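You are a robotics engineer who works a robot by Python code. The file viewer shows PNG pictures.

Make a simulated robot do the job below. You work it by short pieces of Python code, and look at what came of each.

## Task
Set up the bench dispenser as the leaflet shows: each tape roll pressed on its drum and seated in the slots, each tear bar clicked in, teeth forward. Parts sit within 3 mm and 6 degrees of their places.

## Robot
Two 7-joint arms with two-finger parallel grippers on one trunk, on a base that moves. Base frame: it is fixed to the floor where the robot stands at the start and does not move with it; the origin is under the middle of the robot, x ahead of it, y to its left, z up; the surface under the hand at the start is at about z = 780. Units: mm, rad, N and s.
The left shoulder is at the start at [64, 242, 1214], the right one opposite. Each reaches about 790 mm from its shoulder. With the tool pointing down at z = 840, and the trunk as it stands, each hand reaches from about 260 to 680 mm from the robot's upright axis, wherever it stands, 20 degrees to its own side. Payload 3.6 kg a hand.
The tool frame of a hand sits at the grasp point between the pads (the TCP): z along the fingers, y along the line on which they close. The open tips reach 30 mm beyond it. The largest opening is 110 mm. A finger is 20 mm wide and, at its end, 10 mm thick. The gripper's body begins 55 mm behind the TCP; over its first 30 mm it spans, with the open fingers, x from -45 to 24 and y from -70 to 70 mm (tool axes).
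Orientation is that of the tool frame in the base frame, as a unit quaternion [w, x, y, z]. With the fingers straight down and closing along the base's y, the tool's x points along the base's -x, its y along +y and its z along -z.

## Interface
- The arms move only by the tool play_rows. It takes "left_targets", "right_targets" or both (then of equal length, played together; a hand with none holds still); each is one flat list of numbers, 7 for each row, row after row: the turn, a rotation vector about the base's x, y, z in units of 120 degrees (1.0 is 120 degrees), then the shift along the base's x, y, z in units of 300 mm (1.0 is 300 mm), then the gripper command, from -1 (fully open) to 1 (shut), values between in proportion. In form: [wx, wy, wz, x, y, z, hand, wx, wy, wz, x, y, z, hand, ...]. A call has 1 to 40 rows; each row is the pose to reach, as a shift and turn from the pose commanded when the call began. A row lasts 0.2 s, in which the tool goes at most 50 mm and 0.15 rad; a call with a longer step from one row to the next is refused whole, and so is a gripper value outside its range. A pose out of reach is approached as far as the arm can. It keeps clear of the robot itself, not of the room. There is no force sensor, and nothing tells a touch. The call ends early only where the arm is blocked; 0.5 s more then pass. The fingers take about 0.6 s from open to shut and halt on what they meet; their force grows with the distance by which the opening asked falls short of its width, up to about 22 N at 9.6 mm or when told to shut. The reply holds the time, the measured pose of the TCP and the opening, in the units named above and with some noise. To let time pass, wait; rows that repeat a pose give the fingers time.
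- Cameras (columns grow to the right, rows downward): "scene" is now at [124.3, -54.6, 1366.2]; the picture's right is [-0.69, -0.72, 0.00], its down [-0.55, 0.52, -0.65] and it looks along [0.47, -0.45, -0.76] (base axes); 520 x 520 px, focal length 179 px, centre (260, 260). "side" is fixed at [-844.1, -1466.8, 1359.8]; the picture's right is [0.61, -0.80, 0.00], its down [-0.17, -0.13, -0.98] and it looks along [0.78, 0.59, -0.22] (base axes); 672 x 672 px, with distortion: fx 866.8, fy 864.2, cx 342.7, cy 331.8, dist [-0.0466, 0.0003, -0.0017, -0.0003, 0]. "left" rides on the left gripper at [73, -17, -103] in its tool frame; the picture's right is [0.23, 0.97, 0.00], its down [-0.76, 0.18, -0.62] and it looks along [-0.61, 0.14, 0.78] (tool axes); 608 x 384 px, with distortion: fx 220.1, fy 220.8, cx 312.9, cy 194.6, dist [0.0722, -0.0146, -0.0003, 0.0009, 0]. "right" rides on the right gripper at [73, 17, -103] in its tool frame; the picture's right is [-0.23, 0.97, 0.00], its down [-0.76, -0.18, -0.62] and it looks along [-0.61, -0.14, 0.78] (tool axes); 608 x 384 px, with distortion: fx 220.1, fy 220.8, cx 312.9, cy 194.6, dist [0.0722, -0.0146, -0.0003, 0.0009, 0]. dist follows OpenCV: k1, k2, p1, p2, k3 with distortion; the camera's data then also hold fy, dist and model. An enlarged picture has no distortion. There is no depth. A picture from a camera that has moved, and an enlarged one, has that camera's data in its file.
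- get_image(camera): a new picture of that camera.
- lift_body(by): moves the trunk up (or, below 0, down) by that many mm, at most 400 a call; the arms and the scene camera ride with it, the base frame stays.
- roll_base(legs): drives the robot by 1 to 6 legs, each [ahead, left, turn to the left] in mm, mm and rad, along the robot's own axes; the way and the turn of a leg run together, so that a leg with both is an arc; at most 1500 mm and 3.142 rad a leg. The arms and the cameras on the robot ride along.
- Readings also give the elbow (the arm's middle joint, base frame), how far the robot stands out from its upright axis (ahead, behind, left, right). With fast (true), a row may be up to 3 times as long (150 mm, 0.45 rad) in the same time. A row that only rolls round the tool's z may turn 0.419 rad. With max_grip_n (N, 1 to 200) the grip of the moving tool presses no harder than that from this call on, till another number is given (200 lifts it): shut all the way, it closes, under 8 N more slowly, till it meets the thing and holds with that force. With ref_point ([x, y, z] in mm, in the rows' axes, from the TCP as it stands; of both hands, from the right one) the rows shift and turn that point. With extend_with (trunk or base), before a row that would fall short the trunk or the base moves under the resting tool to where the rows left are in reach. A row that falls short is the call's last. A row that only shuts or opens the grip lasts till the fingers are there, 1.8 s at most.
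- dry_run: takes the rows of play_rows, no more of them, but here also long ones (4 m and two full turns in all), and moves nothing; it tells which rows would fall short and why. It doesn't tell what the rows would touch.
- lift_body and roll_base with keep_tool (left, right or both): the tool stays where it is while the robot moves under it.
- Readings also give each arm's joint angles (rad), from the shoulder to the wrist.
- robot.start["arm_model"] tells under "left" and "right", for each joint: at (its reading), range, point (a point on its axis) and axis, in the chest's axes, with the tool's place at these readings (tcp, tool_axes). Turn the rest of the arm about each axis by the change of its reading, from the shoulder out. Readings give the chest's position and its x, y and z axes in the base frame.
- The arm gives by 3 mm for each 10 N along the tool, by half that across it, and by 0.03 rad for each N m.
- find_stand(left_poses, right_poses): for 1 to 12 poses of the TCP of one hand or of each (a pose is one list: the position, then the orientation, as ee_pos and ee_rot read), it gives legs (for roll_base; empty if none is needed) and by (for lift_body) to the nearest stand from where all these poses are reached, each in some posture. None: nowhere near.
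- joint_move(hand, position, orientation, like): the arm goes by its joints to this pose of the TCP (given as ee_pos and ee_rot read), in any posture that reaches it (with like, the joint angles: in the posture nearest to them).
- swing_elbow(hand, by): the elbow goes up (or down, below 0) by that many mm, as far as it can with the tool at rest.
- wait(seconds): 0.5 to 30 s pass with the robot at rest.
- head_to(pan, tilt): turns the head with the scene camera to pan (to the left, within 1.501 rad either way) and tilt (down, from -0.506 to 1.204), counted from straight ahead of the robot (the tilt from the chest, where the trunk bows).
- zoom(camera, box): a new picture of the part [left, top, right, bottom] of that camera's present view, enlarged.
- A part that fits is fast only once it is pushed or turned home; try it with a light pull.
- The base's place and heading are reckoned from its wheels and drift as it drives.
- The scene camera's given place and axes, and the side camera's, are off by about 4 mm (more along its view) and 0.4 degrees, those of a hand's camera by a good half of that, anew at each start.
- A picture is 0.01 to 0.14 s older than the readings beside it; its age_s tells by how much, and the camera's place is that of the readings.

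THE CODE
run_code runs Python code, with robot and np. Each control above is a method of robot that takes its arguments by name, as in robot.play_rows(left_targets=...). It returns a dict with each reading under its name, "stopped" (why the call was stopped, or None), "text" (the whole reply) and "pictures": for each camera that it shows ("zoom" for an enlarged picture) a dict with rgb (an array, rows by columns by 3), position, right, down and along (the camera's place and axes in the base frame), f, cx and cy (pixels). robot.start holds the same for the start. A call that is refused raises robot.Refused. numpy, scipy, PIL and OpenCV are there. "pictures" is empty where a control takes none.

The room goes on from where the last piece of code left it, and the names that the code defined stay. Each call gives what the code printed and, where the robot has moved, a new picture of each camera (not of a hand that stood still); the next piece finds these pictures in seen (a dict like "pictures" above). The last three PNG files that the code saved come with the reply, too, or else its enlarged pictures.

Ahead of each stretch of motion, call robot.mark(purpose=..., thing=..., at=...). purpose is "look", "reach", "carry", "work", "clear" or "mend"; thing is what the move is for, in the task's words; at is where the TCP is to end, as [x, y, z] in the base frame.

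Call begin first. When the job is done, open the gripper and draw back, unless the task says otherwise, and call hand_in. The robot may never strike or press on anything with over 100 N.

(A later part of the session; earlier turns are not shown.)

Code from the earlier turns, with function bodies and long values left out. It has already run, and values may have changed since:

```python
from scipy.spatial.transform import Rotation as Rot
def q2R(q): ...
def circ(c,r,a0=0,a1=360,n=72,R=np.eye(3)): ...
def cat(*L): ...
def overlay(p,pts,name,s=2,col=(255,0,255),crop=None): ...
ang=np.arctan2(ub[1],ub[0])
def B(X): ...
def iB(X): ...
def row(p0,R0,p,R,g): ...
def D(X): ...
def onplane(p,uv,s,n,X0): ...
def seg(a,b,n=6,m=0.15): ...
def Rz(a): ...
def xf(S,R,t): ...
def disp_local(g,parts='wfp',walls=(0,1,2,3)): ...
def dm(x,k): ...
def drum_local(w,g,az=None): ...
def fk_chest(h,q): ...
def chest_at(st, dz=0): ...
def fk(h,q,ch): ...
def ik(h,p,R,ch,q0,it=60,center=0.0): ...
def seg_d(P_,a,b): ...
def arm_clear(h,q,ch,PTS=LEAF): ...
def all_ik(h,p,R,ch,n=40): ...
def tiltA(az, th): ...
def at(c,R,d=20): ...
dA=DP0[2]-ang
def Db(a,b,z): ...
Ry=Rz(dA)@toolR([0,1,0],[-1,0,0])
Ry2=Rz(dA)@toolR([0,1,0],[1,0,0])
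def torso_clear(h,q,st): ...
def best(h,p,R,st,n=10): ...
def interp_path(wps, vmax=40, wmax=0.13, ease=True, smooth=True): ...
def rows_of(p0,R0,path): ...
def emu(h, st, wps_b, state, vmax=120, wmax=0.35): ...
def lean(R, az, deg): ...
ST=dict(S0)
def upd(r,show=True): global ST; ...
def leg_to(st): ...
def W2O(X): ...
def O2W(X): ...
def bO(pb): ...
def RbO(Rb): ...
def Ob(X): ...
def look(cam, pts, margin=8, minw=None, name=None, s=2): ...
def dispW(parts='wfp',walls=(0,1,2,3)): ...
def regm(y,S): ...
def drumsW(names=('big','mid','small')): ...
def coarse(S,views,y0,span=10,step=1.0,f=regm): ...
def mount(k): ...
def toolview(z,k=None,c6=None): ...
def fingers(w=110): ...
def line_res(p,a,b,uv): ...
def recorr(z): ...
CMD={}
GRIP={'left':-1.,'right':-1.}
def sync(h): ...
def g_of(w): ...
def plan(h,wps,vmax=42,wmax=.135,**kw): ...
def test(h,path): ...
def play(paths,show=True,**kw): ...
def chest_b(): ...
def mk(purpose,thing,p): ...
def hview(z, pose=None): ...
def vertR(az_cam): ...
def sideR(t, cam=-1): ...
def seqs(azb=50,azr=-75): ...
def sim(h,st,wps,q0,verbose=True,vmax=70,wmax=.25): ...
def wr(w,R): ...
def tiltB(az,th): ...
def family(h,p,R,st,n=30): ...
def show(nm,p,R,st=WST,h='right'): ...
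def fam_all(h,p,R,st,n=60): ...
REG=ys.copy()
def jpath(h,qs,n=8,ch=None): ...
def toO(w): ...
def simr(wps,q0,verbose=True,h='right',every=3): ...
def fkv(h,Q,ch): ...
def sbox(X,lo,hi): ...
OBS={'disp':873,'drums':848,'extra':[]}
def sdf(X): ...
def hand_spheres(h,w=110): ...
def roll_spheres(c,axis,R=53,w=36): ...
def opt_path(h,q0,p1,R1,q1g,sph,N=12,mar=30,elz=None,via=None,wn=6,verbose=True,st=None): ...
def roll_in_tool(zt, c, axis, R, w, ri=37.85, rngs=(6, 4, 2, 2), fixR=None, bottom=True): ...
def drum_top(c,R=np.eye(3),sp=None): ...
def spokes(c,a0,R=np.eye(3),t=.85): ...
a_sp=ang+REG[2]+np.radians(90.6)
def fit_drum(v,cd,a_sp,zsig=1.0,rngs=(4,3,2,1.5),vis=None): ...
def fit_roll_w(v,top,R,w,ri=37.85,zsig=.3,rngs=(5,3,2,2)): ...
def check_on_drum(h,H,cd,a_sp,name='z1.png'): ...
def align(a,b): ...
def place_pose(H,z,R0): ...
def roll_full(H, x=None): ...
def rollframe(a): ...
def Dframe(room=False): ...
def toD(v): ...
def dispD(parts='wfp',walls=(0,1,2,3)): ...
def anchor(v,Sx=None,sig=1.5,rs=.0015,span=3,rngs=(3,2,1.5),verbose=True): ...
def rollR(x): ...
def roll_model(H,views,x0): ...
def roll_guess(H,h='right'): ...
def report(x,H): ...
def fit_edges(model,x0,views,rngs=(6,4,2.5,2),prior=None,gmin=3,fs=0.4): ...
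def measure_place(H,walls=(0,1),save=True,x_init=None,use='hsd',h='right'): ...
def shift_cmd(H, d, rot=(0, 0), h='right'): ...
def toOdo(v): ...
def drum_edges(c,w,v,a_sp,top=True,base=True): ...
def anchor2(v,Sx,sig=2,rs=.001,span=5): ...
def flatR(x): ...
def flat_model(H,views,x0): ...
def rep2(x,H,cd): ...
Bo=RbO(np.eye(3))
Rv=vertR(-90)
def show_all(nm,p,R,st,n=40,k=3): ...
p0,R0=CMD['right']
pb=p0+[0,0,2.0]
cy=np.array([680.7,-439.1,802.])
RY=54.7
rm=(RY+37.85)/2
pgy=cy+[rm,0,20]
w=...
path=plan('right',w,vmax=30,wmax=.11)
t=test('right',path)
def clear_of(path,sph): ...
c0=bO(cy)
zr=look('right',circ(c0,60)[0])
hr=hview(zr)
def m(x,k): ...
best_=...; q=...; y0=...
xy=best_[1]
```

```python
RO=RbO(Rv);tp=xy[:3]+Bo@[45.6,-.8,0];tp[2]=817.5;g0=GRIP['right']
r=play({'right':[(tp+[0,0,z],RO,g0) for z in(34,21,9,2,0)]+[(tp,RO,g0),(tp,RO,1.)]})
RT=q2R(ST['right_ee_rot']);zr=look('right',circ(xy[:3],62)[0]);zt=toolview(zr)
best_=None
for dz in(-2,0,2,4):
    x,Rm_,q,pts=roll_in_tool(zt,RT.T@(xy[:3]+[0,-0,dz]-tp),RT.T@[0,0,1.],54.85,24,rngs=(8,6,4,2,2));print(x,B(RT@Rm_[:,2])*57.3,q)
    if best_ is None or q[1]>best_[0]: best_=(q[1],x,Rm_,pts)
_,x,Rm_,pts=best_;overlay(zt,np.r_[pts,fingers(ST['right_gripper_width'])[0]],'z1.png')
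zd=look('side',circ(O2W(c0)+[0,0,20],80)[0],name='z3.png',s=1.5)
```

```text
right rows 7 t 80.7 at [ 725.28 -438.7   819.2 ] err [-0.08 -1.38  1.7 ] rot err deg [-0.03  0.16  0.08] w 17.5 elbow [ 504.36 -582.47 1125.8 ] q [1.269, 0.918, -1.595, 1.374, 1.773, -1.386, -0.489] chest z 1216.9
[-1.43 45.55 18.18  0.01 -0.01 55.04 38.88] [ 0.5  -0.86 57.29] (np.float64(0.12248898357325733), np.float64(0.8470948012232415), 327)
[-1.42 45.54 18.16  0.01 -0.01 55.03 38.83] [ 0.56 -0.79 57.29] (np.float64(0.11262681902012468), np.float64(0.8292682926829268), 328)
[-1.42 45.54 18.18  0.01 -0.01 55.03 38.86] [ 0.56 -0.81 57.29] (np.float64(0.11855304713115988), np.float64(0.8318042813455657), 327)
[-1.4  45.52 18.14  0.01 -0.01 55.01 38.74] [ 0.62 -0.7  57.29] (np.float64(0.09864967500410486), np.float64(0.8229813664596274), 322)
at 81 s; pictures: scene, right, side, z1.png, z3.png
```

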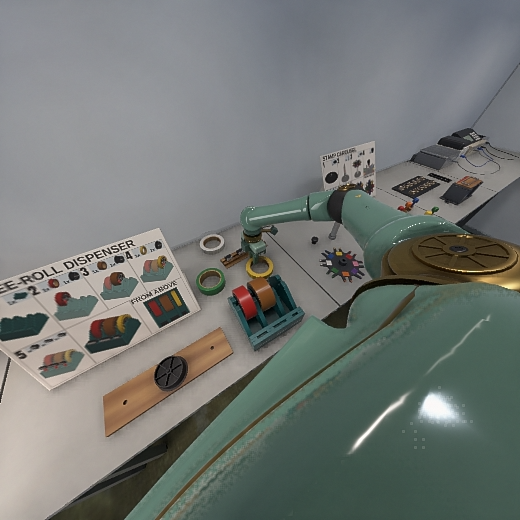

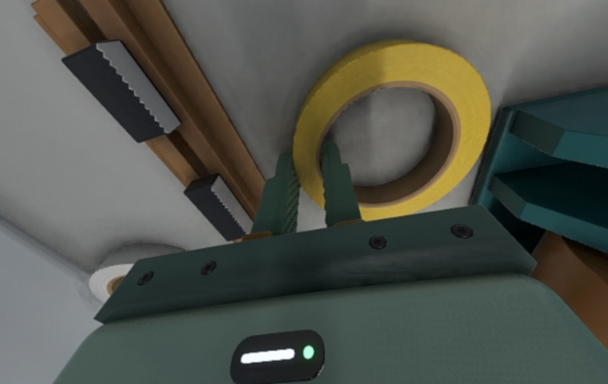

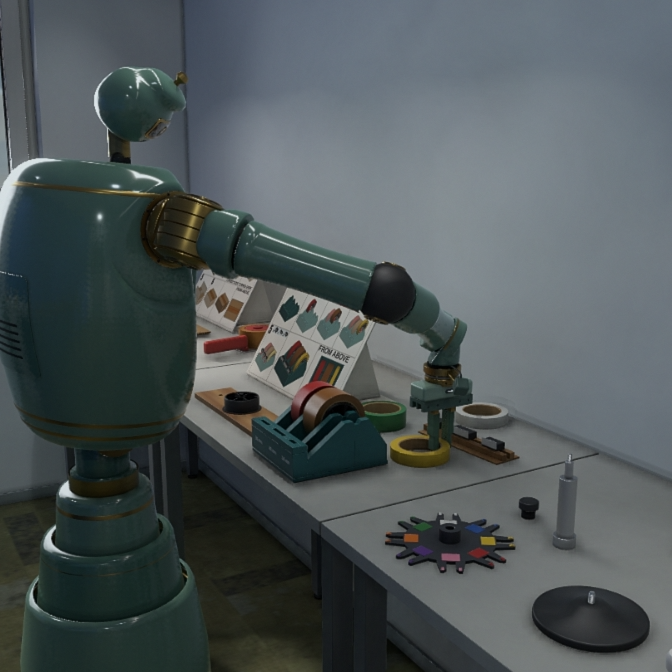

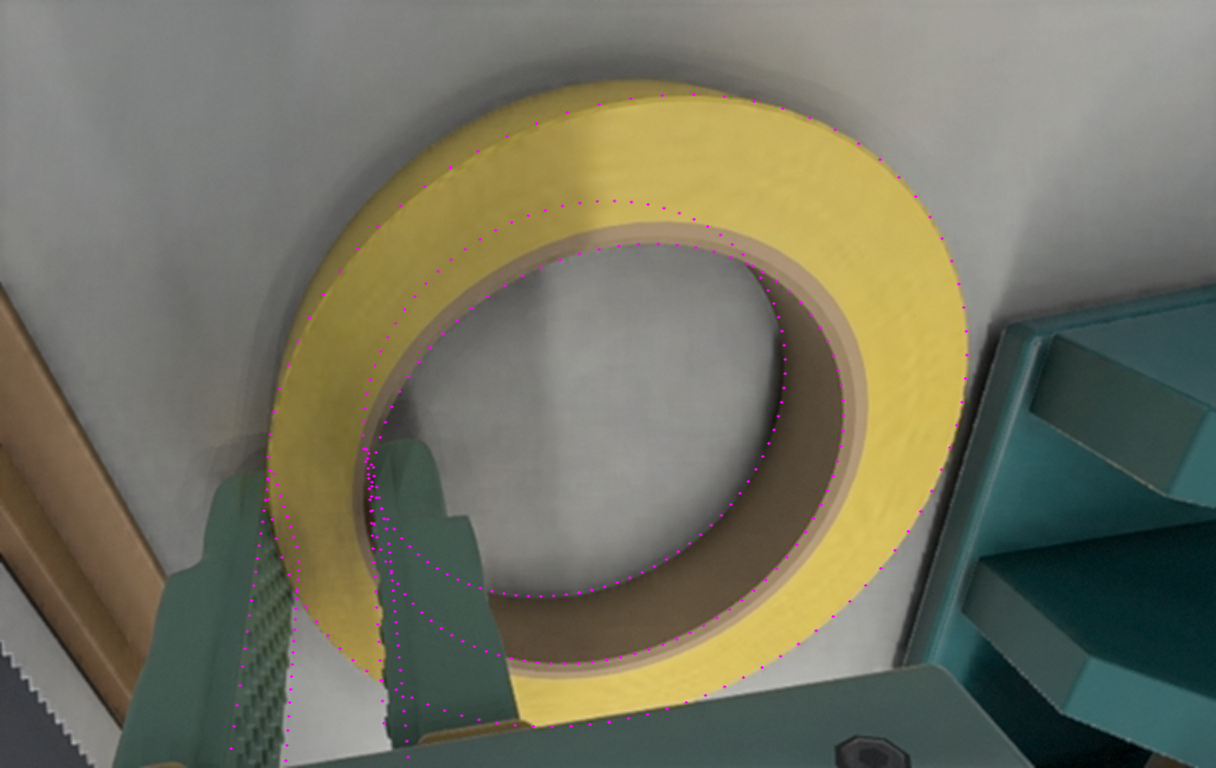

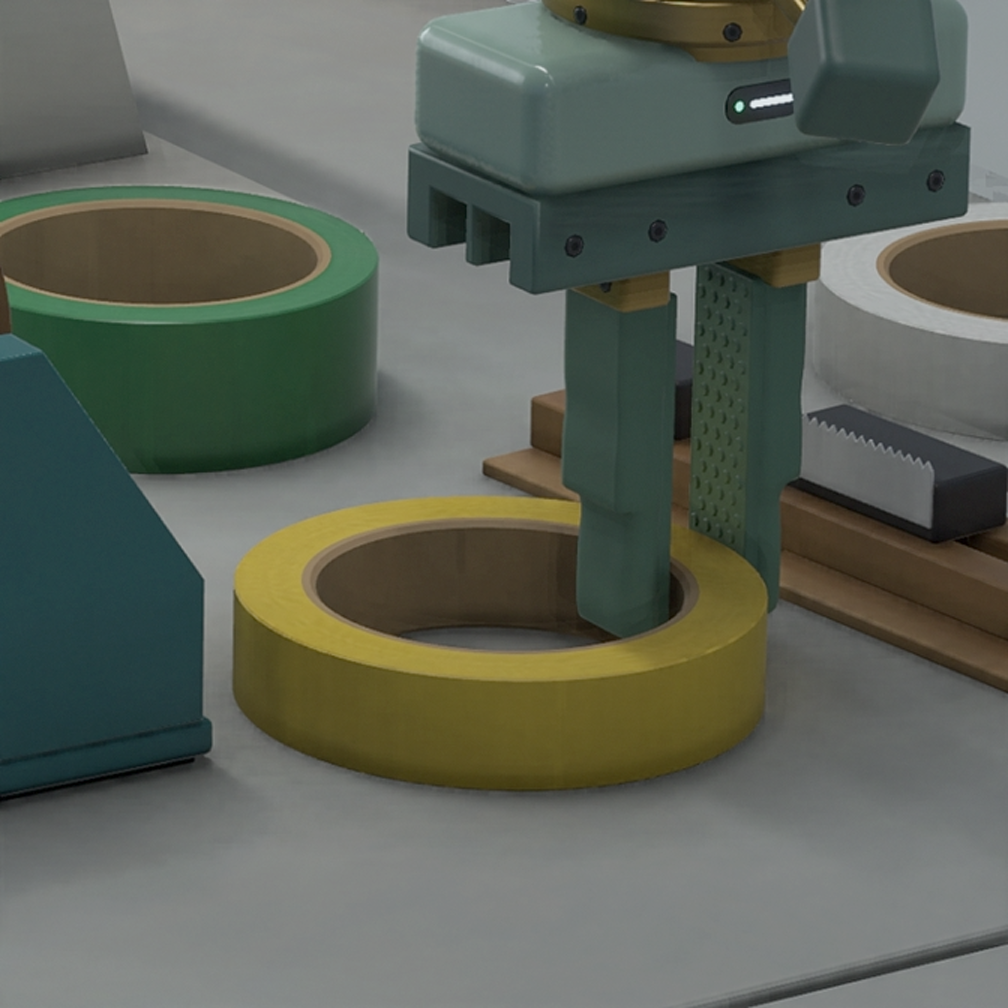

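```python
HY=dict(c=x[:3].copy(),a=np.array([0,0,-1.]),R=54.85,w=24)
cds_b=np.array([497.8,-36.7,818.]);py=cds_b+[0,0,14+24]-Rv@HY['c']
def ring(c,R,w): return [(np.array(c)+[(R-12)*np.cos(t),(R-12)*np.sin(t),w/2],16) for t in np.arange(10)*np.pi/5]
y_s=hand_spheres('right',18)+ring(HY['c'],55,24)
p_up=Ob(CMD['right'][0])+[4,0,70];q2=simr([(p_up,Rv)],ST['right_joint angles'],False)
OBS['extra']=[([455,-78,700],[540,4,824]),([492,-378,700],[600,-270,906])]
w6,q8=opt_path('right',q2,py+[0,0,15],Rv,[1.5,-.1,-2,1.6,1.7,-1.3,.6],y_s,N=12,via=[0,0,0,.3,0,0,0],mar=28,elz=1150)
path=plan('right',toO([(p_up,Rv)]+w6+[(py,Rv)]),vmax=38,wmax=.12);t=test('right',path);print(t,clear_of(path,y_s))
```

```text
[ 728. -399.  914.] [-0.1 -0.1 -1. ] [ 1.49  0.84 -1.62  1.43  2.04 -1.82 -0.49] el [ 533. -560. 1167.] d 26 to 183
[ 722. -360.  937.] [-0.2 -0.2 -1. ] [ 1.56  0.69 -1.67  1.38  2.19 -2.05 -0.57] el [ 557. -517. 1178.] d 27 to 177
[ 709. -322.  952.] [-0.2 -0.4 -0.9] [ 1.61  0.55 -1.73  1.35  2.32 -2.23 -0.63] el [ 572. -475. 1187.] d 37 to 169
[ 692. -284.  958.] [-0.2 -0.5 -0.9] [ 1.64  0.42 -1.79  1.35  2.41 -2.34 -0.66] el [ 581. -435. 1193.] d 28 to 159
[ 674. -246.  959.] [-0.1 -0.5 -0.8] [ 1.65  0.3  -1.84  1.35  2.46 -2.4  -0.64] el [ 584. -398. 1195.] d 28 to 149
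[ 657. -210.  954.] [-0.1 -0.6 -0.8] [ 1.65  0.19 -1.86  1.34  2.46 -2.39 -0.59] el [ 583. -366. 1194.] d 31 to 138
[ 640. -177.  945.] [-0.  -0.5 -0.8] [ 1.64  0.11 -1.87  1.34  2.42 -2.34 -0.48] el [ 579. -341. 1190.] d 40 to 130
[ 622. -146.  935.] [-0.  -0.5 -0.9] [ 1.63  0.06 -1.86  1.36  2.34 -2.24 -0.33] el [ 576. -324. 1186.] d 42 to 123
[ 603. -117.  924.] [ 0.  -0.4 -0.9] [ 1.61  0.02 -1.85  1.39  2.24 -2.11 -0.13] el [ 573. -314. 1181.] d 58 to 119
[584. -90. 912.] [ 0.  -0.3 -1. ] [ 1.59  0.01 -1.84  1.44  2.13 -1.95  0.1 ] el [ 571. -311. 1174.] d 37 to 117
[564. -64. 900.] [ 0.  -0.2 -1. ] [ 1.56  0.02 -1.82  1.5   2.   -1.77  0.38] el [ 570. -312. 1165.] d 25 to 117
[543. -38. 889.] [-0. -0. -1.] [ 1.51  0.03 -1.8   1.56  1.86 -1.59  0.67] el [ 569. -317. 1151.] d 19 to 117
(28, 'every row is in reach') [-20, 11, 20, 23, 26, 28, 27, 28, 32, 37, 37, 31, 22, 30, 36, 41, 42, 49, 60, 51, 40, 33, 29, 25, 23, 23, 19, 4]
at 81 s; pictures: scene, side
```

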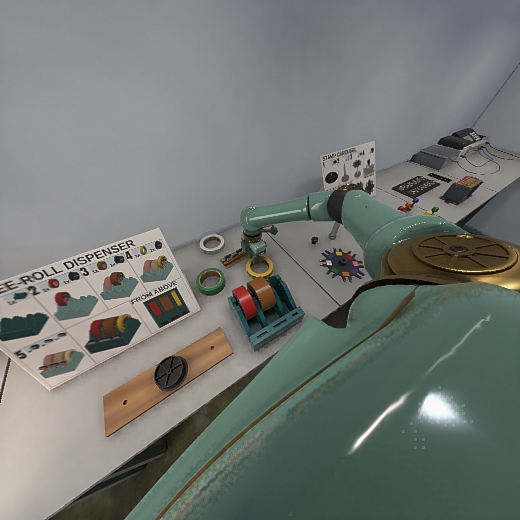

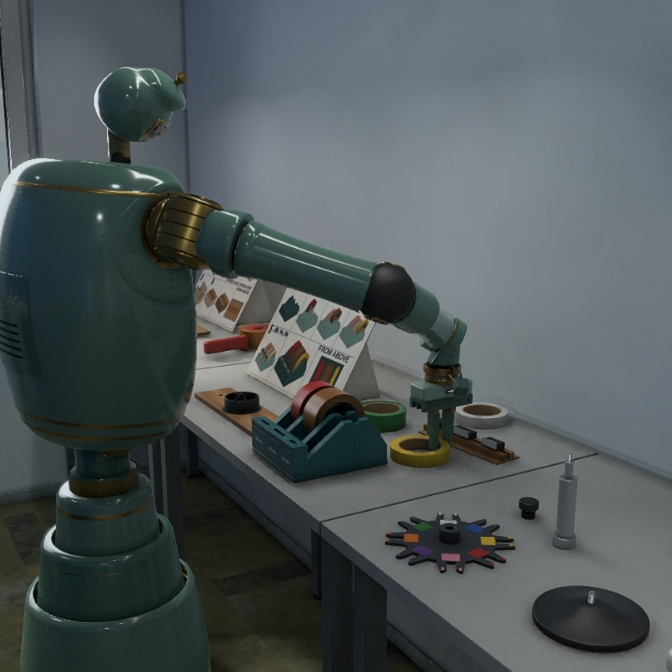

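```python
wb=[(p_up,Rv),(np.array([708,-385,968.]),Rv),(np.array([640,-260,992.]),Rv),(np.array([575,-120,955.]),Rv),(py+[0,-4,24],Rv),(py,Rv)]
path=plan('right',toO(wb),vmax=38,wmax=.12);t=test('right',path);cl=clear_of(path,y_s);print(t,cl);qq=simr(wb,ST['right_joint angles'],every=5)
if 'every row' in t[1] and min(cl[2:-2])>18:
    mk('carry','yellow tape roll',bO(py-[0,0,25]));r=play({'right':path})
    cds=bO(cds_b);RT=q2R(ST['right_ee_rot']);pT=CMD['right'][0]
    zr=look('right',circ(pT+RT@HY['c'],60)[0]);hr=hview(zr);zs=look('scene',circ(cds+[0,0,20],66)[0]);zd=look('side',circ(O2W(cds)+[0,0,10],70)[0])
    Vr=anchor2(hr,drum_edges(cds,24,hr,a_sp,base=False),sig=3,rs=.002);Vs=anchor2(zs,drum_edges(cds,24,zs,a_sp),sig=1);zdo=toOdo(zd);Vd=anchor2(zd,drum_edges(cds,24,zdo,a_sp),sig=.7,rs=.0005,span=2)
    x0=np.r_[pT+RT@HY['c']+(Vr['position']-hr['position']),0,0]
    for ks in('r','sd','rsd'):
        U={k:{'r':Vr,'s':Vs,'d':Vd}[k] for k in ks};mm=flat_model(HY,U,x0);xx,q=fit_edges(mm,x0,U,rngs=(8,6,4,3,2,2),gmin=2);print(ks,q);rep2(xx,HY,cds)
    for k,nm,s in(('r','z1.png',2),('s','z2.png',2),('d','z3.png',1.5)): overlay(U[k],np.r_[mm(xx,k)[0],drum_edges(cds,24,U[k],a_sp)[0]],nm,s)
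```

```text
(17, 'every row is in reach') [-20, 12, 24, 23, 23, 28, 34, 39, 40, 36, 45, 66, 85, 70, 50, 19, 4]
[ 728. -437.  843.] [-0. -0. -1.] [ 1.31  0.94 -1.59  1.42  1.81 -1.44 -0.46] e 0 wr [ 729. -437. 1033.] el [ 505. -588. 1138.] lf 229 to 186
[ 716. -404.  953.] [ 0. -0. -1.] [ 1.54  1.   -1.59  1.65  2.01 -1.72 -0.19] e 0 wr [ 716. -404. 1143.] el [ 506. -599. 1185.] lf 210 to 191
[ 664. -304.  989.] [ 0. -0. -1.] [ 1.65  0.85 -1.64  1.87  2.08 -1.8   0.2 ] e 0 wr [ 664. -304. 1179.] el [ 535. -562. 1204.] lf 160 to 187
[ 610. -197.  983.] [ 0. -0. -1.] [ 1.67  0.57 -1.68  1.92  2.06 -1.76  0.51] e 0 wr [ 609. -197. 1172.] el [ 572. -482. 1206.] lf 153 to 172
[563. -93. 943.] [ 0. -0. -1.] [ 1.6   0.23 -1.73  1.76  1.96 -1.7   0.69] e 0 wr [ 563.  -93. 1133.] el [ 582. -378. 1181.] lf 172 to 143
[543. -38. 874.] [ 0. -0. -1.] [ 1.44  0.04 -1.77  1.54  1.81 -1.62  0.66] e 0 wr [ 543.  -38. 1064.] el [ 564. -319. 1132.] lf 155 to 117
right rows 17 t 84.6 at [544.91 -39.5  877.1 ] err [ 1.55 -1.38  2.92] rot err deg [-0.1   0.06  0.08] w 17.6 elbow [ 564.98 -319.55 1135.5 ] q [1.461, 0.037, -1.785, 1.538, 1.822, -1.609, 0.651] chest z 1216.9
anchor r [-0.3   3.25 -1.78] [ 0.06 -0.   -0.06] (np.float64(0.0281254224617877), np.float64(0.9924098671726755), 1054)
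anchor s [-0.56  0.02  1.4 ] [ 0.01 -0.03 -0.01] (np.float64(0.026163510017762213), np.float64(0.9907149489322191), 1077)
anchor d [-0.07 -0.21  0.13] [-0.01 -0.   -0.  ] (np.float64(0.009407350230662945), np.float64(0.9814814814814815), 1026)
r (np.float64(0.3565921230248881), np.float64(0.8109243697478992), 238)
  top-drum [ 1.71 -3.43 41.19] bottom-drum [ 1.67 -3.17 17.19] lean deg [ 0.08 -0.62 57.3 ]
sd (np.float64(0.3189682534365029), np.float64(0.823045267489712), 486)
  top-drum [ 1.71 -3.38 41.12] bottom-drum [ 1.8  -3.35 17.12] lean deg [-0.2  -0.07 57.3 ]
rsd (np.float64(0.3144746333491311), np.float64(0.7829131652661064), 714)
  top-drum [ 1.7  -3.39 41.14] bottom-drum [ 1.74 -3.33 17.14] lean deg [-0.09 -0.16 57.3 ]
at 85 s; pictures: scene, right, side, z1.png, z2.png, z3.png
```

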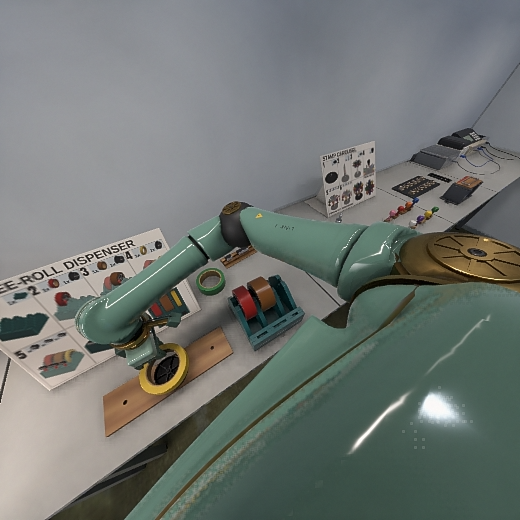

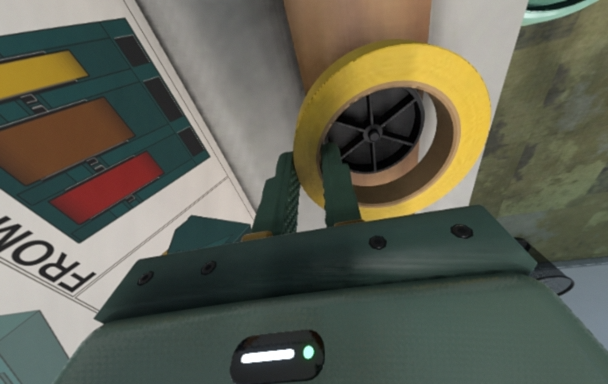

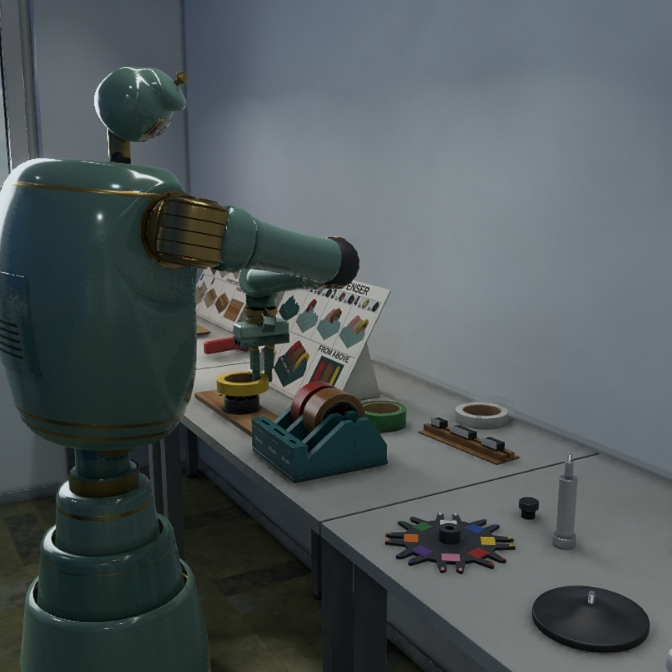

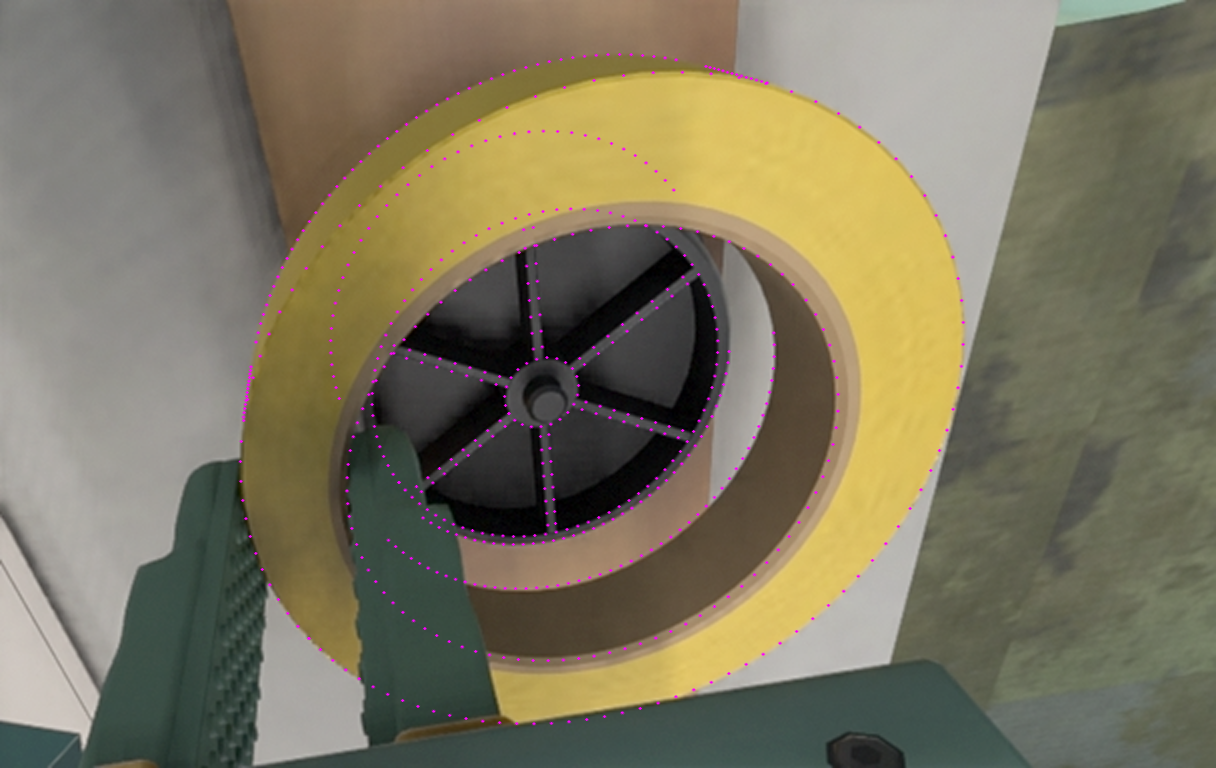

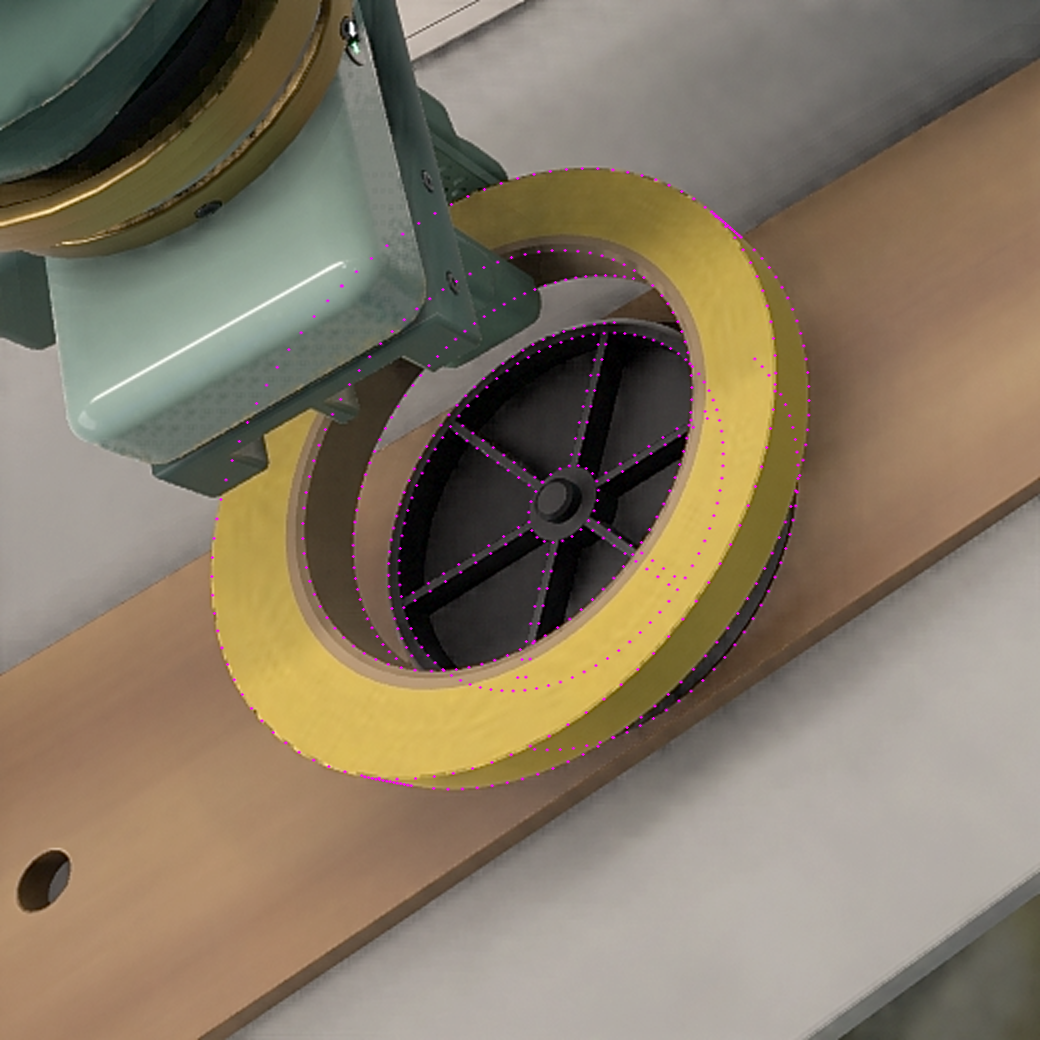

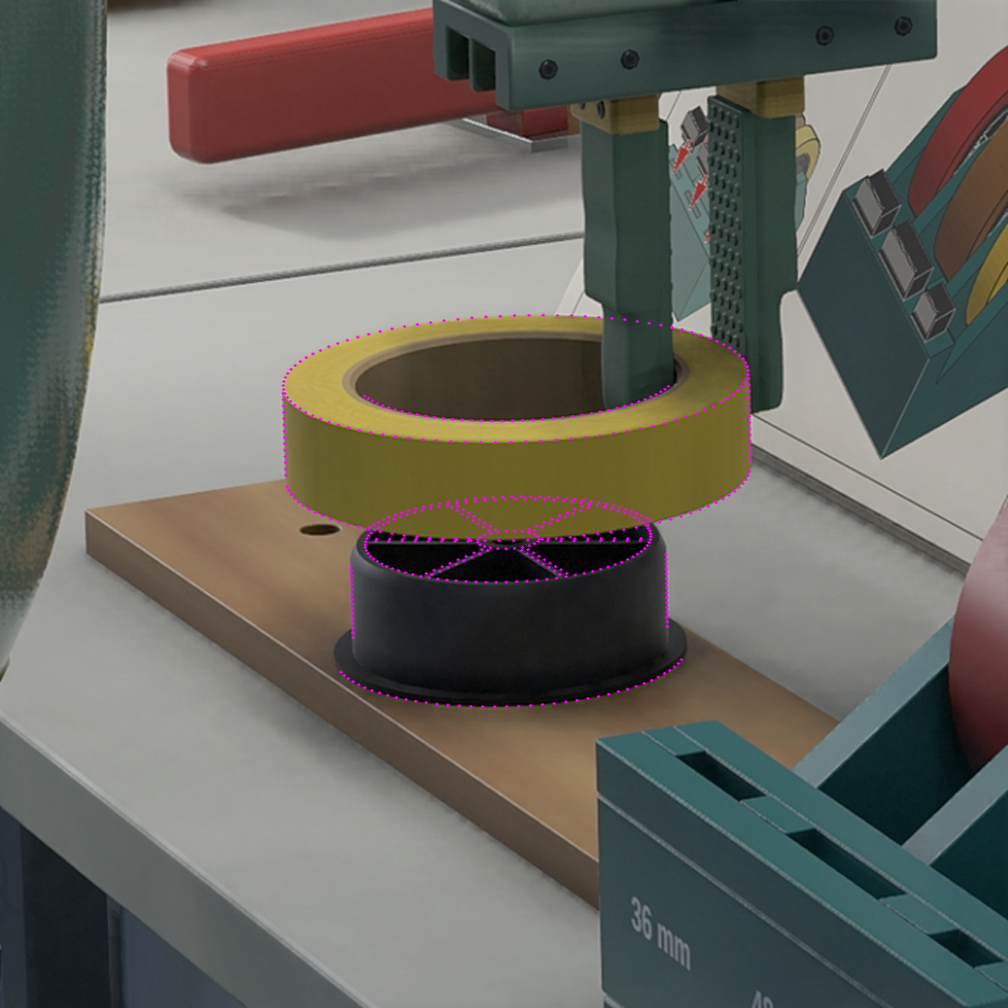

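```python
def measure_flat(H,cd,save=True):
    RT=q2R(ST['right_ee_rot']);pT=CMD['right'][0]
    zr=look('right',circ(pT+RT@H['c'],60)[0]);hr=hview(zr);zs=look('scene',circ(cd+[0,0,12],66)[0]);zd=look('side',circ(O2W(cd)+[0,0,5],70)[0])
    U={'r':anchor2(hr,drum_edges(cd,24,hr,a_sp,base=False),sig=3,rs=.002),'s':anchor2(zs,drum_edges(cd,24,zs,a_sp),sig=1),'d':anchor2(zd,drum_edges(cd,24,toOdo(zd),a_sp),sig=.7,rs=.0005,span=2)}
    x0=np.r_[pT+RT@H['c']+(U['r']['position']-hr['position']),0,0];mm=flat_model(H,U,x0);xx,q=fit_edges(mm,x0,U,rngs=(6,4,3,2,2),gmin=2);print(q);rep2(xx,H,cd)
    for k,nm,s in(('r','z1.png',2),('d','z3.png',1.5)): overlay(U[k],np.r_[mm(xx,k)[0],drum_edges(cd,24,U[k],a_sp)[0]],nm,s)
    return xx,q
p0,R0=CMD['right'];p1=p0+Bo@[-1.5,3.0,-11.5]
r=play({'right':[(p0+Bo@[-1,2,-5],R0,1.),(p0+Bo@[-1.5,3,-9.5],R0,1.),(p1,R0,1.)]})
xx,q=measure_flat(HY,cds);e=xx[:3]-cds
if np.hypot(*e[:2])<2 and q[1]>.6:
    dz=e[2]-24+9.8;p2=p1-[e[0]*.8,e[1]*.8,0]
    mk('work','yellow tape roll on its drum',p2-[0,0,dz]);r=play({'right':[(p2-[0,0,dz*f],R0,1.) for f in(.15,.4,.7,.92,1)]})
    xx,q=measure_flat(HY,cds)
```

```text
right rows 3 t 85.6 at [541.4  -34.91 863.  ] err [-0.44  0.22  0.32] rot err deg [-0.1   0.06  0.08] w 17.6 elbow [ 561.89 -317.19 1126.3 ] q [1.433, 0.019, -1.794, 1.51, 1.792, -1.592, 0.642] chest z 1216.9
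anchor r [ 0.89  1.78 -0.45] [ 0.06  0.01 -0.05] (np.float64(0.02210424184836414), np.float64(0.9885386819484241), 1047)
anchor s [-0.45 -0.02  1.23] [ 0.02 -0.02 -0.02] (np.float64(0.014755392822200092), np.float64(0.9809705042816366), 1051)
anchor d [-0.03 -0.19  0.02] [-0.   -0.   -0.01] (np.float64(0.007640751538432667), np.float64(0.9924812030075187), 931)
(np.float64(0.37954730540887693), np.float64(0.7902777777777777), 720)
  top-drum [-1.35  0.45 28.54] bottom-drum [-1.32  0.51  4.54] lean deg [-0.08 -0.14 57.3 ]
right rows 5 t 86.8 at [543.25 -37.17 849.6 ] err [ 0.31 -1.68  1.25] rot err deg [-0.1   0.06  0.08] w 17.6 elbow [ 558.29 -315.91 1119.9 ] q [1.403, 0.016, -1.803, 1.484, 1.761, -1.573, 0.621] chest z 1217.0
anchor r [ 0.51  1.94 -1.66] [ 0.09  0.01 -0.09] (np.float64(0.03232561914525022), np.float64(0.9876893939393939), 1056)
anchor s [-0.93 -0.06  1.03] [ 0.02 -0.01 -0.02] (np.float64(0.014499624508341259), np.float64(0.9819563152896487), 1053)
anchor d [-0.05  0.19 -0.02] [-0.    0.01  0.01] (np.float64(0.013816540420359102), np.float64(0.9916666666666667), 960)
(np.float64(0.36423715004430135), np.float64(0.7496274217585693), 671)
  top-drum [ 0.1   0.05 15.23] bottom-drum [ 0.14  0.08 -8.77] lean deg [-0.1  -0.06 57.3 ]
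at 87 s; pictures: scene, right, side, z1.png, z3.png
```

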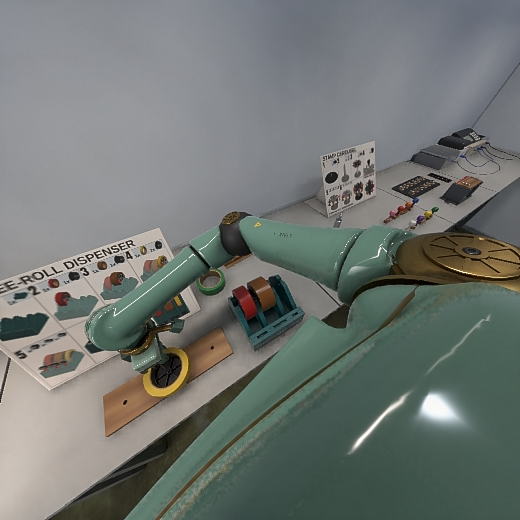

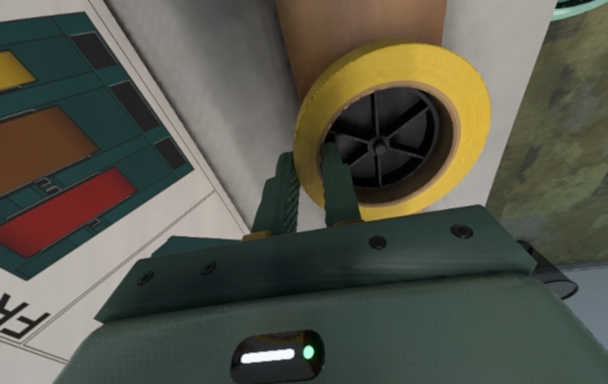

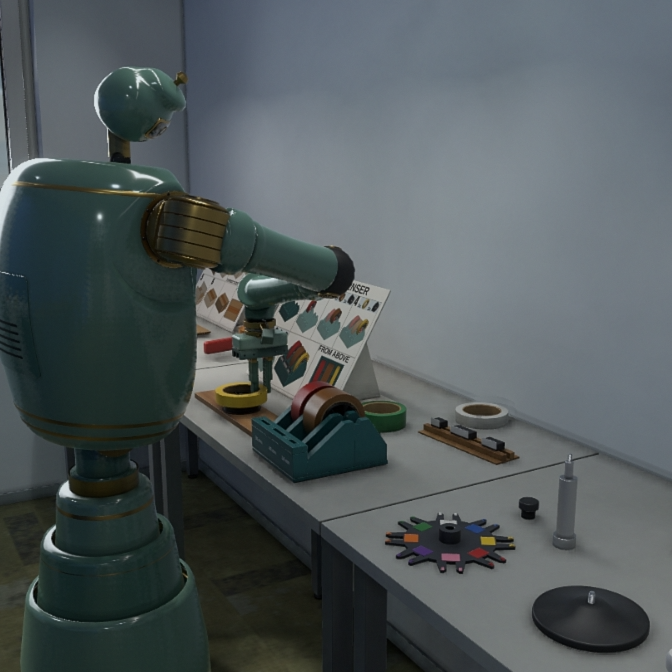

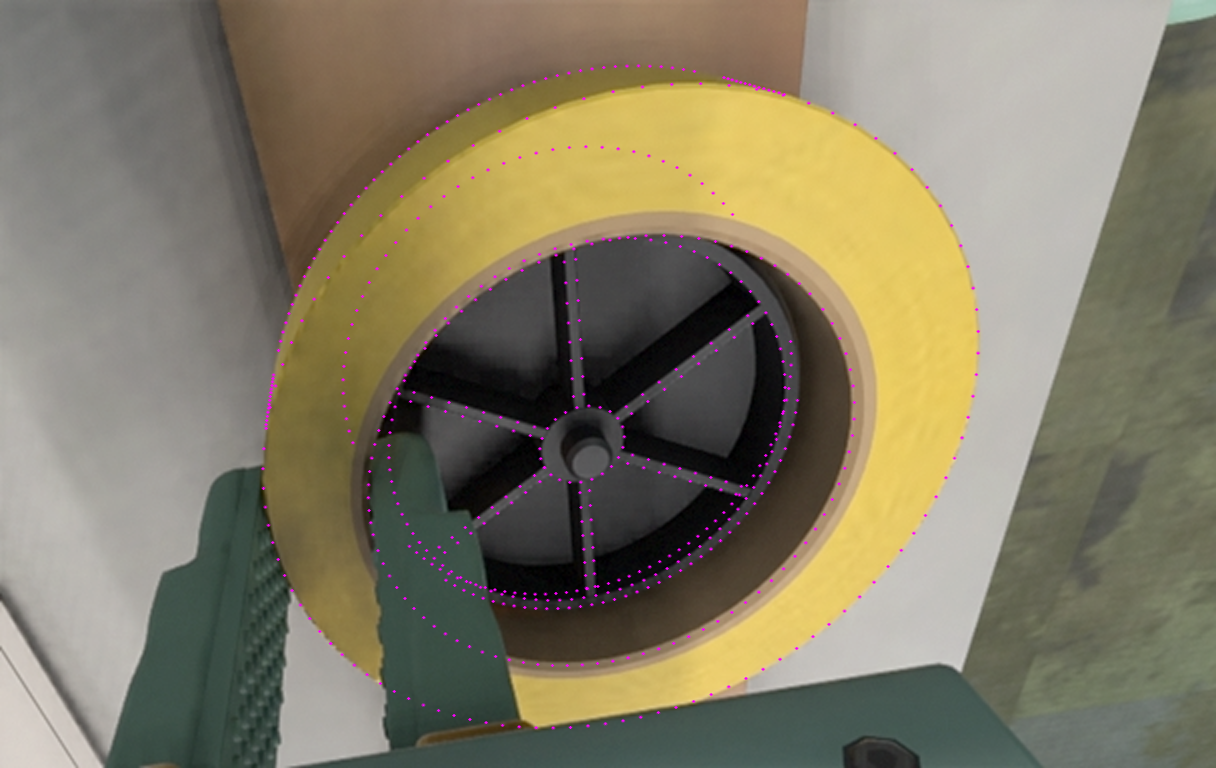

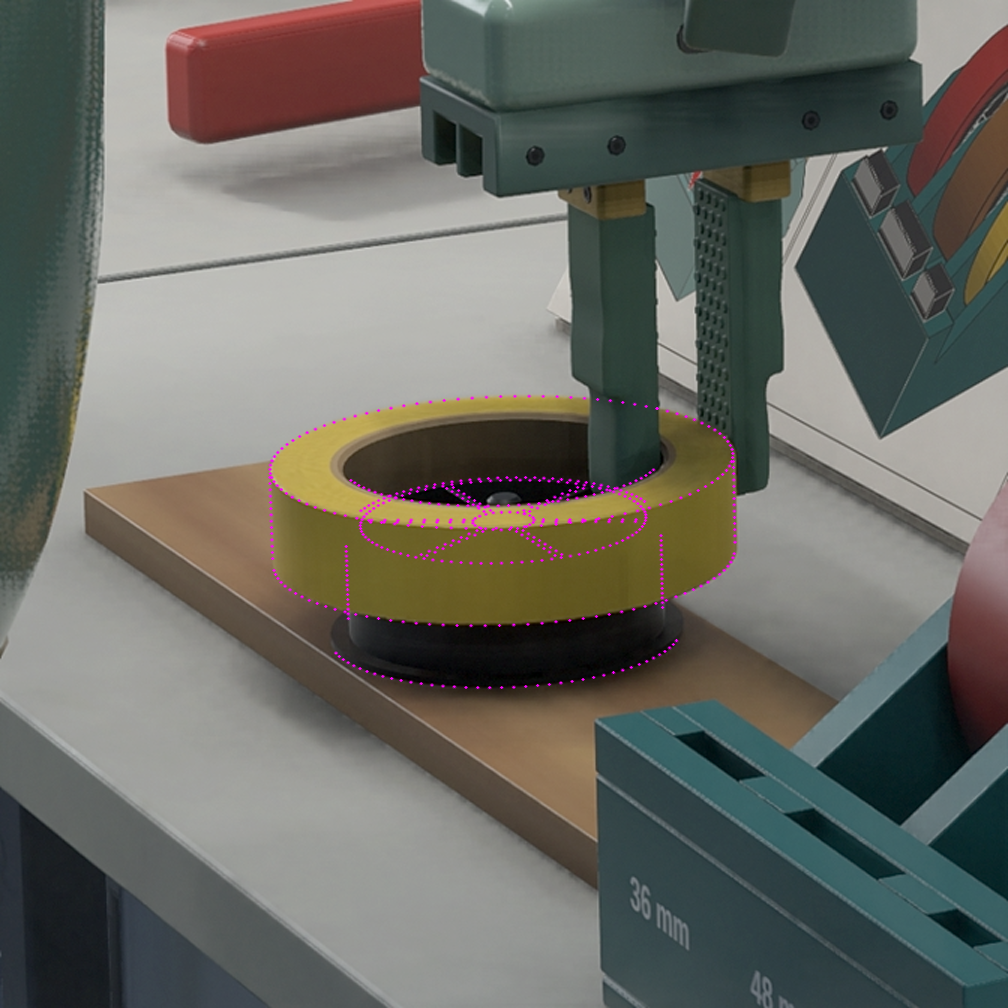

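```python
p0,R0=CMD['right'];pc=p0+R0@[HY['c'][0],HY['c'][1],0]+[0,0,19]
g1=g_of(29);g2=g_of(84)
path=[(p0,R0,g1),(p0+[0,0,10],R0,g1),(p0+[0,0,19]+(pc-p0)*[.05,.05,0],R0,g1),(p0+[0,0,21]+(pc-p0)*[.35,.35,0],R0,g_of(50)),(p0+[0,0,21]+(pc-p0)*[.75,.75,0],R0,g_of(72)),(pc,R0,g2),(pc,R0,g2)]
mk('work','yellow tape roll on its drum',pc-[0,0,28]);r=play({'right':path})
zr=look('right',circ(cds,62)[0]);hr=hview(zr)
xd,q,pd_=fit_drum(hr,cds+Bo@[.5,1.9,-1.5],a_sp,zsig=2,rngs=(4,3,2,1.5));print('drum',Ob(xd[:3]),np.degrees(xd[3]-ang-REG[2]),q,'in tool',R0.T@(xd[:3]-pc))
overlay(hr,np.r_[pd_,circ(xd[:3]-[0,0,2],54.85)[0]],'z1.png')
zd=look('side',circ(O2W(cds)+[0,0,5],70)[0],name='z3.png',s=1.5)
```

```text
right rows 7 t 88.8 at [498.97 -35.25 868.1 ] err [ 1.58 -1.19  0.75] rot err deg [ 0.1  -0.06 -0.08] w 83.8 elbow [ 559.48 -308.31 1131.2 ] q [1.449, -0.002, -1.831, 1.642, 1.772, -1.595, 0.805] chest z 1216.9
drum [494.92 -33.75 817.17] 90.3694697696142 (np.float64(0.03461813352727938), np.float64(0.9596273291925466), 322) in tool [-0.31  2.46 50.18]
at 89 s; pictures: scene, right, side, z1.png, z3.png
```

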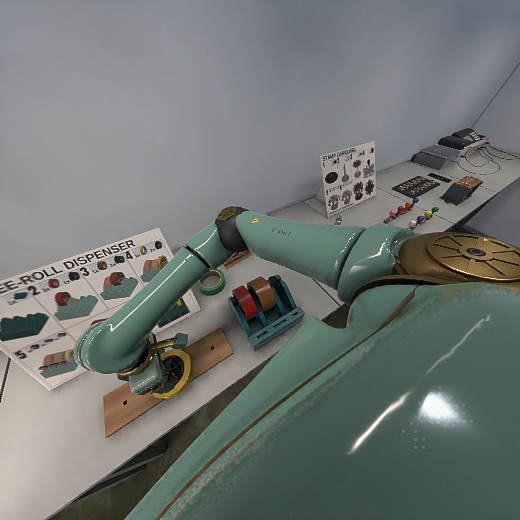

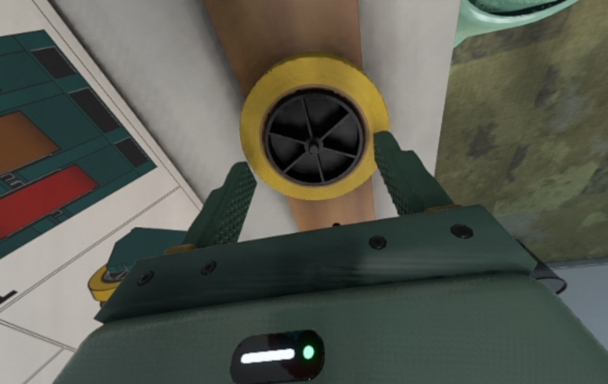

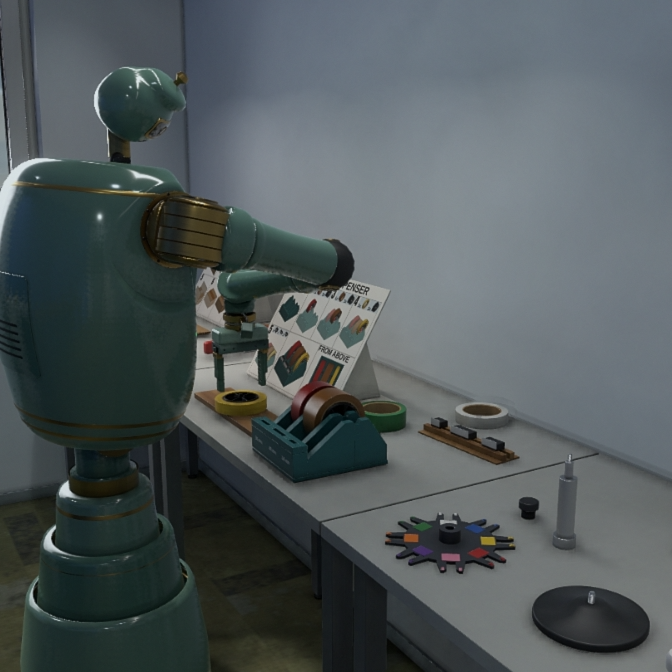

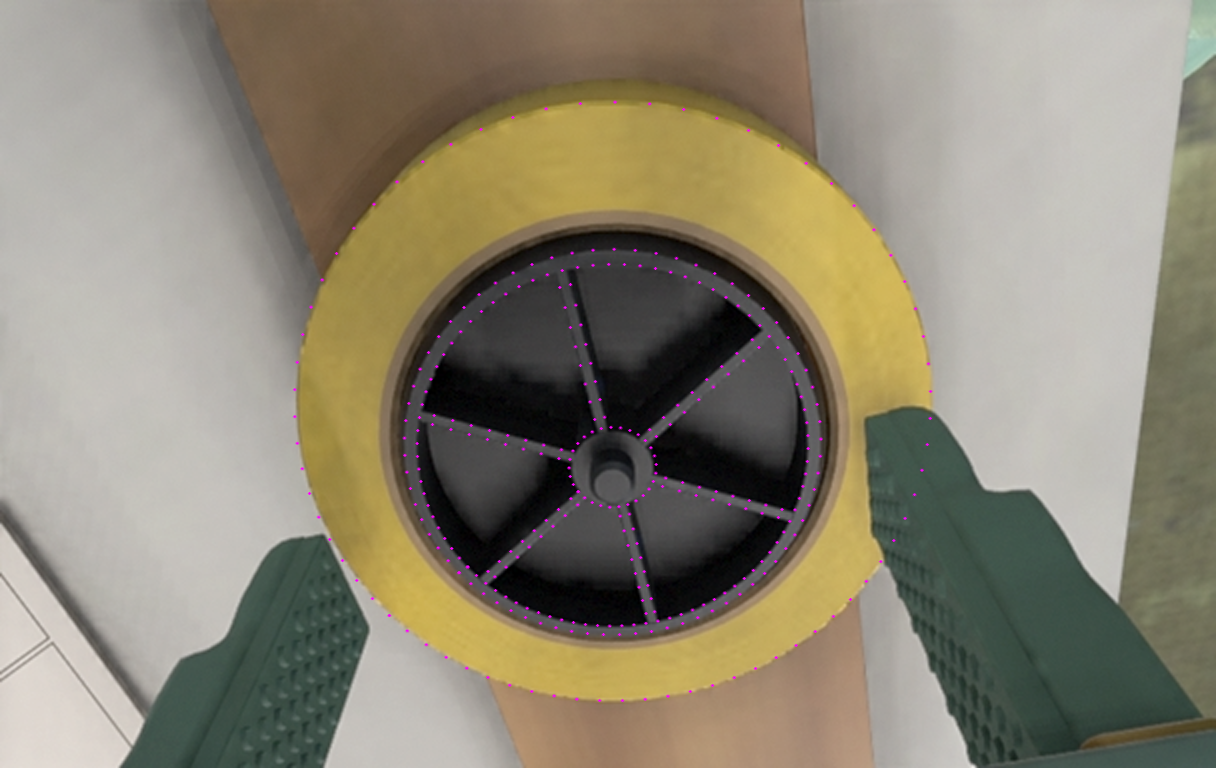

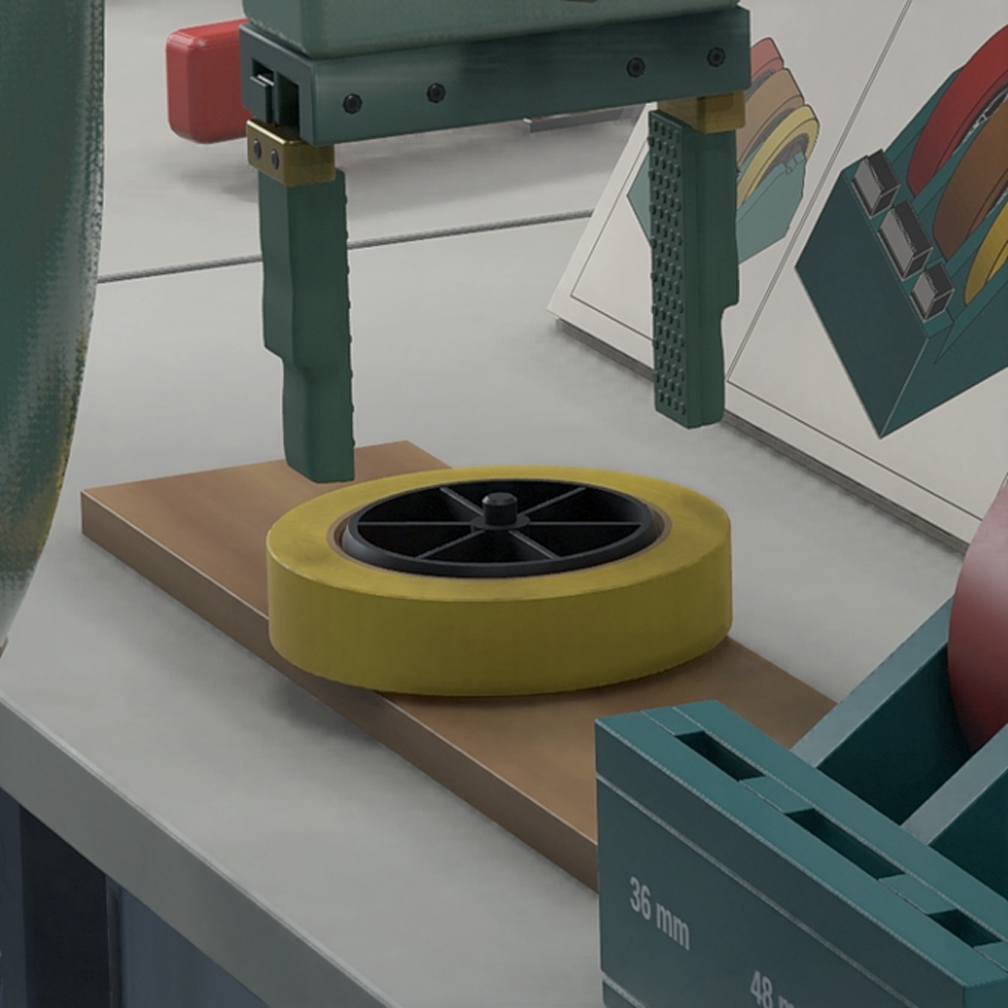

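```python
p0,R0=CMD['right'];p1=p0+Bo@[-2,.3,0]
r=play({'right':[(p0+Bo@[-1.5,.2,-8],R0,g2)]+[(p1-[0,0,z],R0,g2) for z in(16,21,24.5,27.5,29.5)]})
zd=look('side',circ(O2W(cds)+[0,0,5],70)[0],name='z3.png',s=1.5)
OBS['extra']=[([492,-378,700],[600,-270,906])]
res_={}
for side,sg,Rpl_y in(('front',-1,Ry),('back',1,Ry2)):
    ptcp=cds_b+[sg*43.6,0,19+50];qs=simr([(ptcp,Rv)],ST['right_joint angles'],False)
    cY=np.array([0,-43.6*(-sg),21.]);ys=hand_spheres('right',22)+ring(cY,55,24)
    pgoal=Db(125.1,-185.5,936+43.6)
    for fam,qg in(('q5<0',[1.2,1.3,-2.1,1.6,-2.3,-1.6,-.6 if sg<0 else 2.5]),('q6>0',[.6,1.4,-1.3,1.6,-.3,1.5,1.8 if sg<0 else -1.3])):
        w,qe=opt_path('right',qs,pgoal,Rpl_y,qg,ys,N=14,via=[0,0,0,.3,0,0,0],mar=30,verbose=False)
        pth=plan('right',toO([(ptcp-[0,0,40],Rv),(ptcp,Rv)]+w+[(pgoal-[0,0,84],Rpl_y)]),vmax=50,wmax=.15,ease=False)
        rot=sum(Rot.from_matrix(w[i+1][1]@w[i][1].T).magnitude() for i in range(len(w)-1))
        try: tx=robot.dry_run(right_targets=rows_of(*CMD['right'],pth))['text'][:260]
        except robot.Refused as e: tx=str(e)[:200]
        print(side,fam,'end q',qe,'turn',round(rot,2),'rows',len(pth),tx);res_[side,fam]=(w,qe)
```

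```text
right rows 6 t 90.2 at [494.71 -34.47 848.1 ] err [-0.67 -0.71 10.25] rot err deg [ 0.1  -0.06 -0.08] w 83.8 elbow [ 555.62 -305.19 1120.4 ] q [1.401, -0.014, -1.847, 1.6, 1.724, -1.569, 0.778] chest z 1217.2
front q5<0 end q [ 1.56  1.56 -2.27  1.74 -2.53 -1.48 -0.45] turn 4.66 rows 37 right hand would fall short: row 28 (row 28: joint 4 at its end (1 is at the shoulder); short by 10.0 mm and 5.271 rad; another posture of the arm reaches the last pose; with extend_with the robot looks for a place from which the rows are in reach)
front q6>0 end q [ 0.57  1.56 -1.27  1.74 -0.26  1.48  1.85] turn 2.42 rows 23 every row is in reach
back q5<0 end q [ 1.16  1.56 -1.86  1.74 -2.54 -1.48  2.7 ] turn 2.78 rows 25 every row is in reach
back q6>0 end q [ 0.49  1.56 -1.19  1.74 -0.26  1.48 -1.29] turn 2.57 rows 23 every row is in reach
at 90 s; pictures: scene, right, side, z3.png
```

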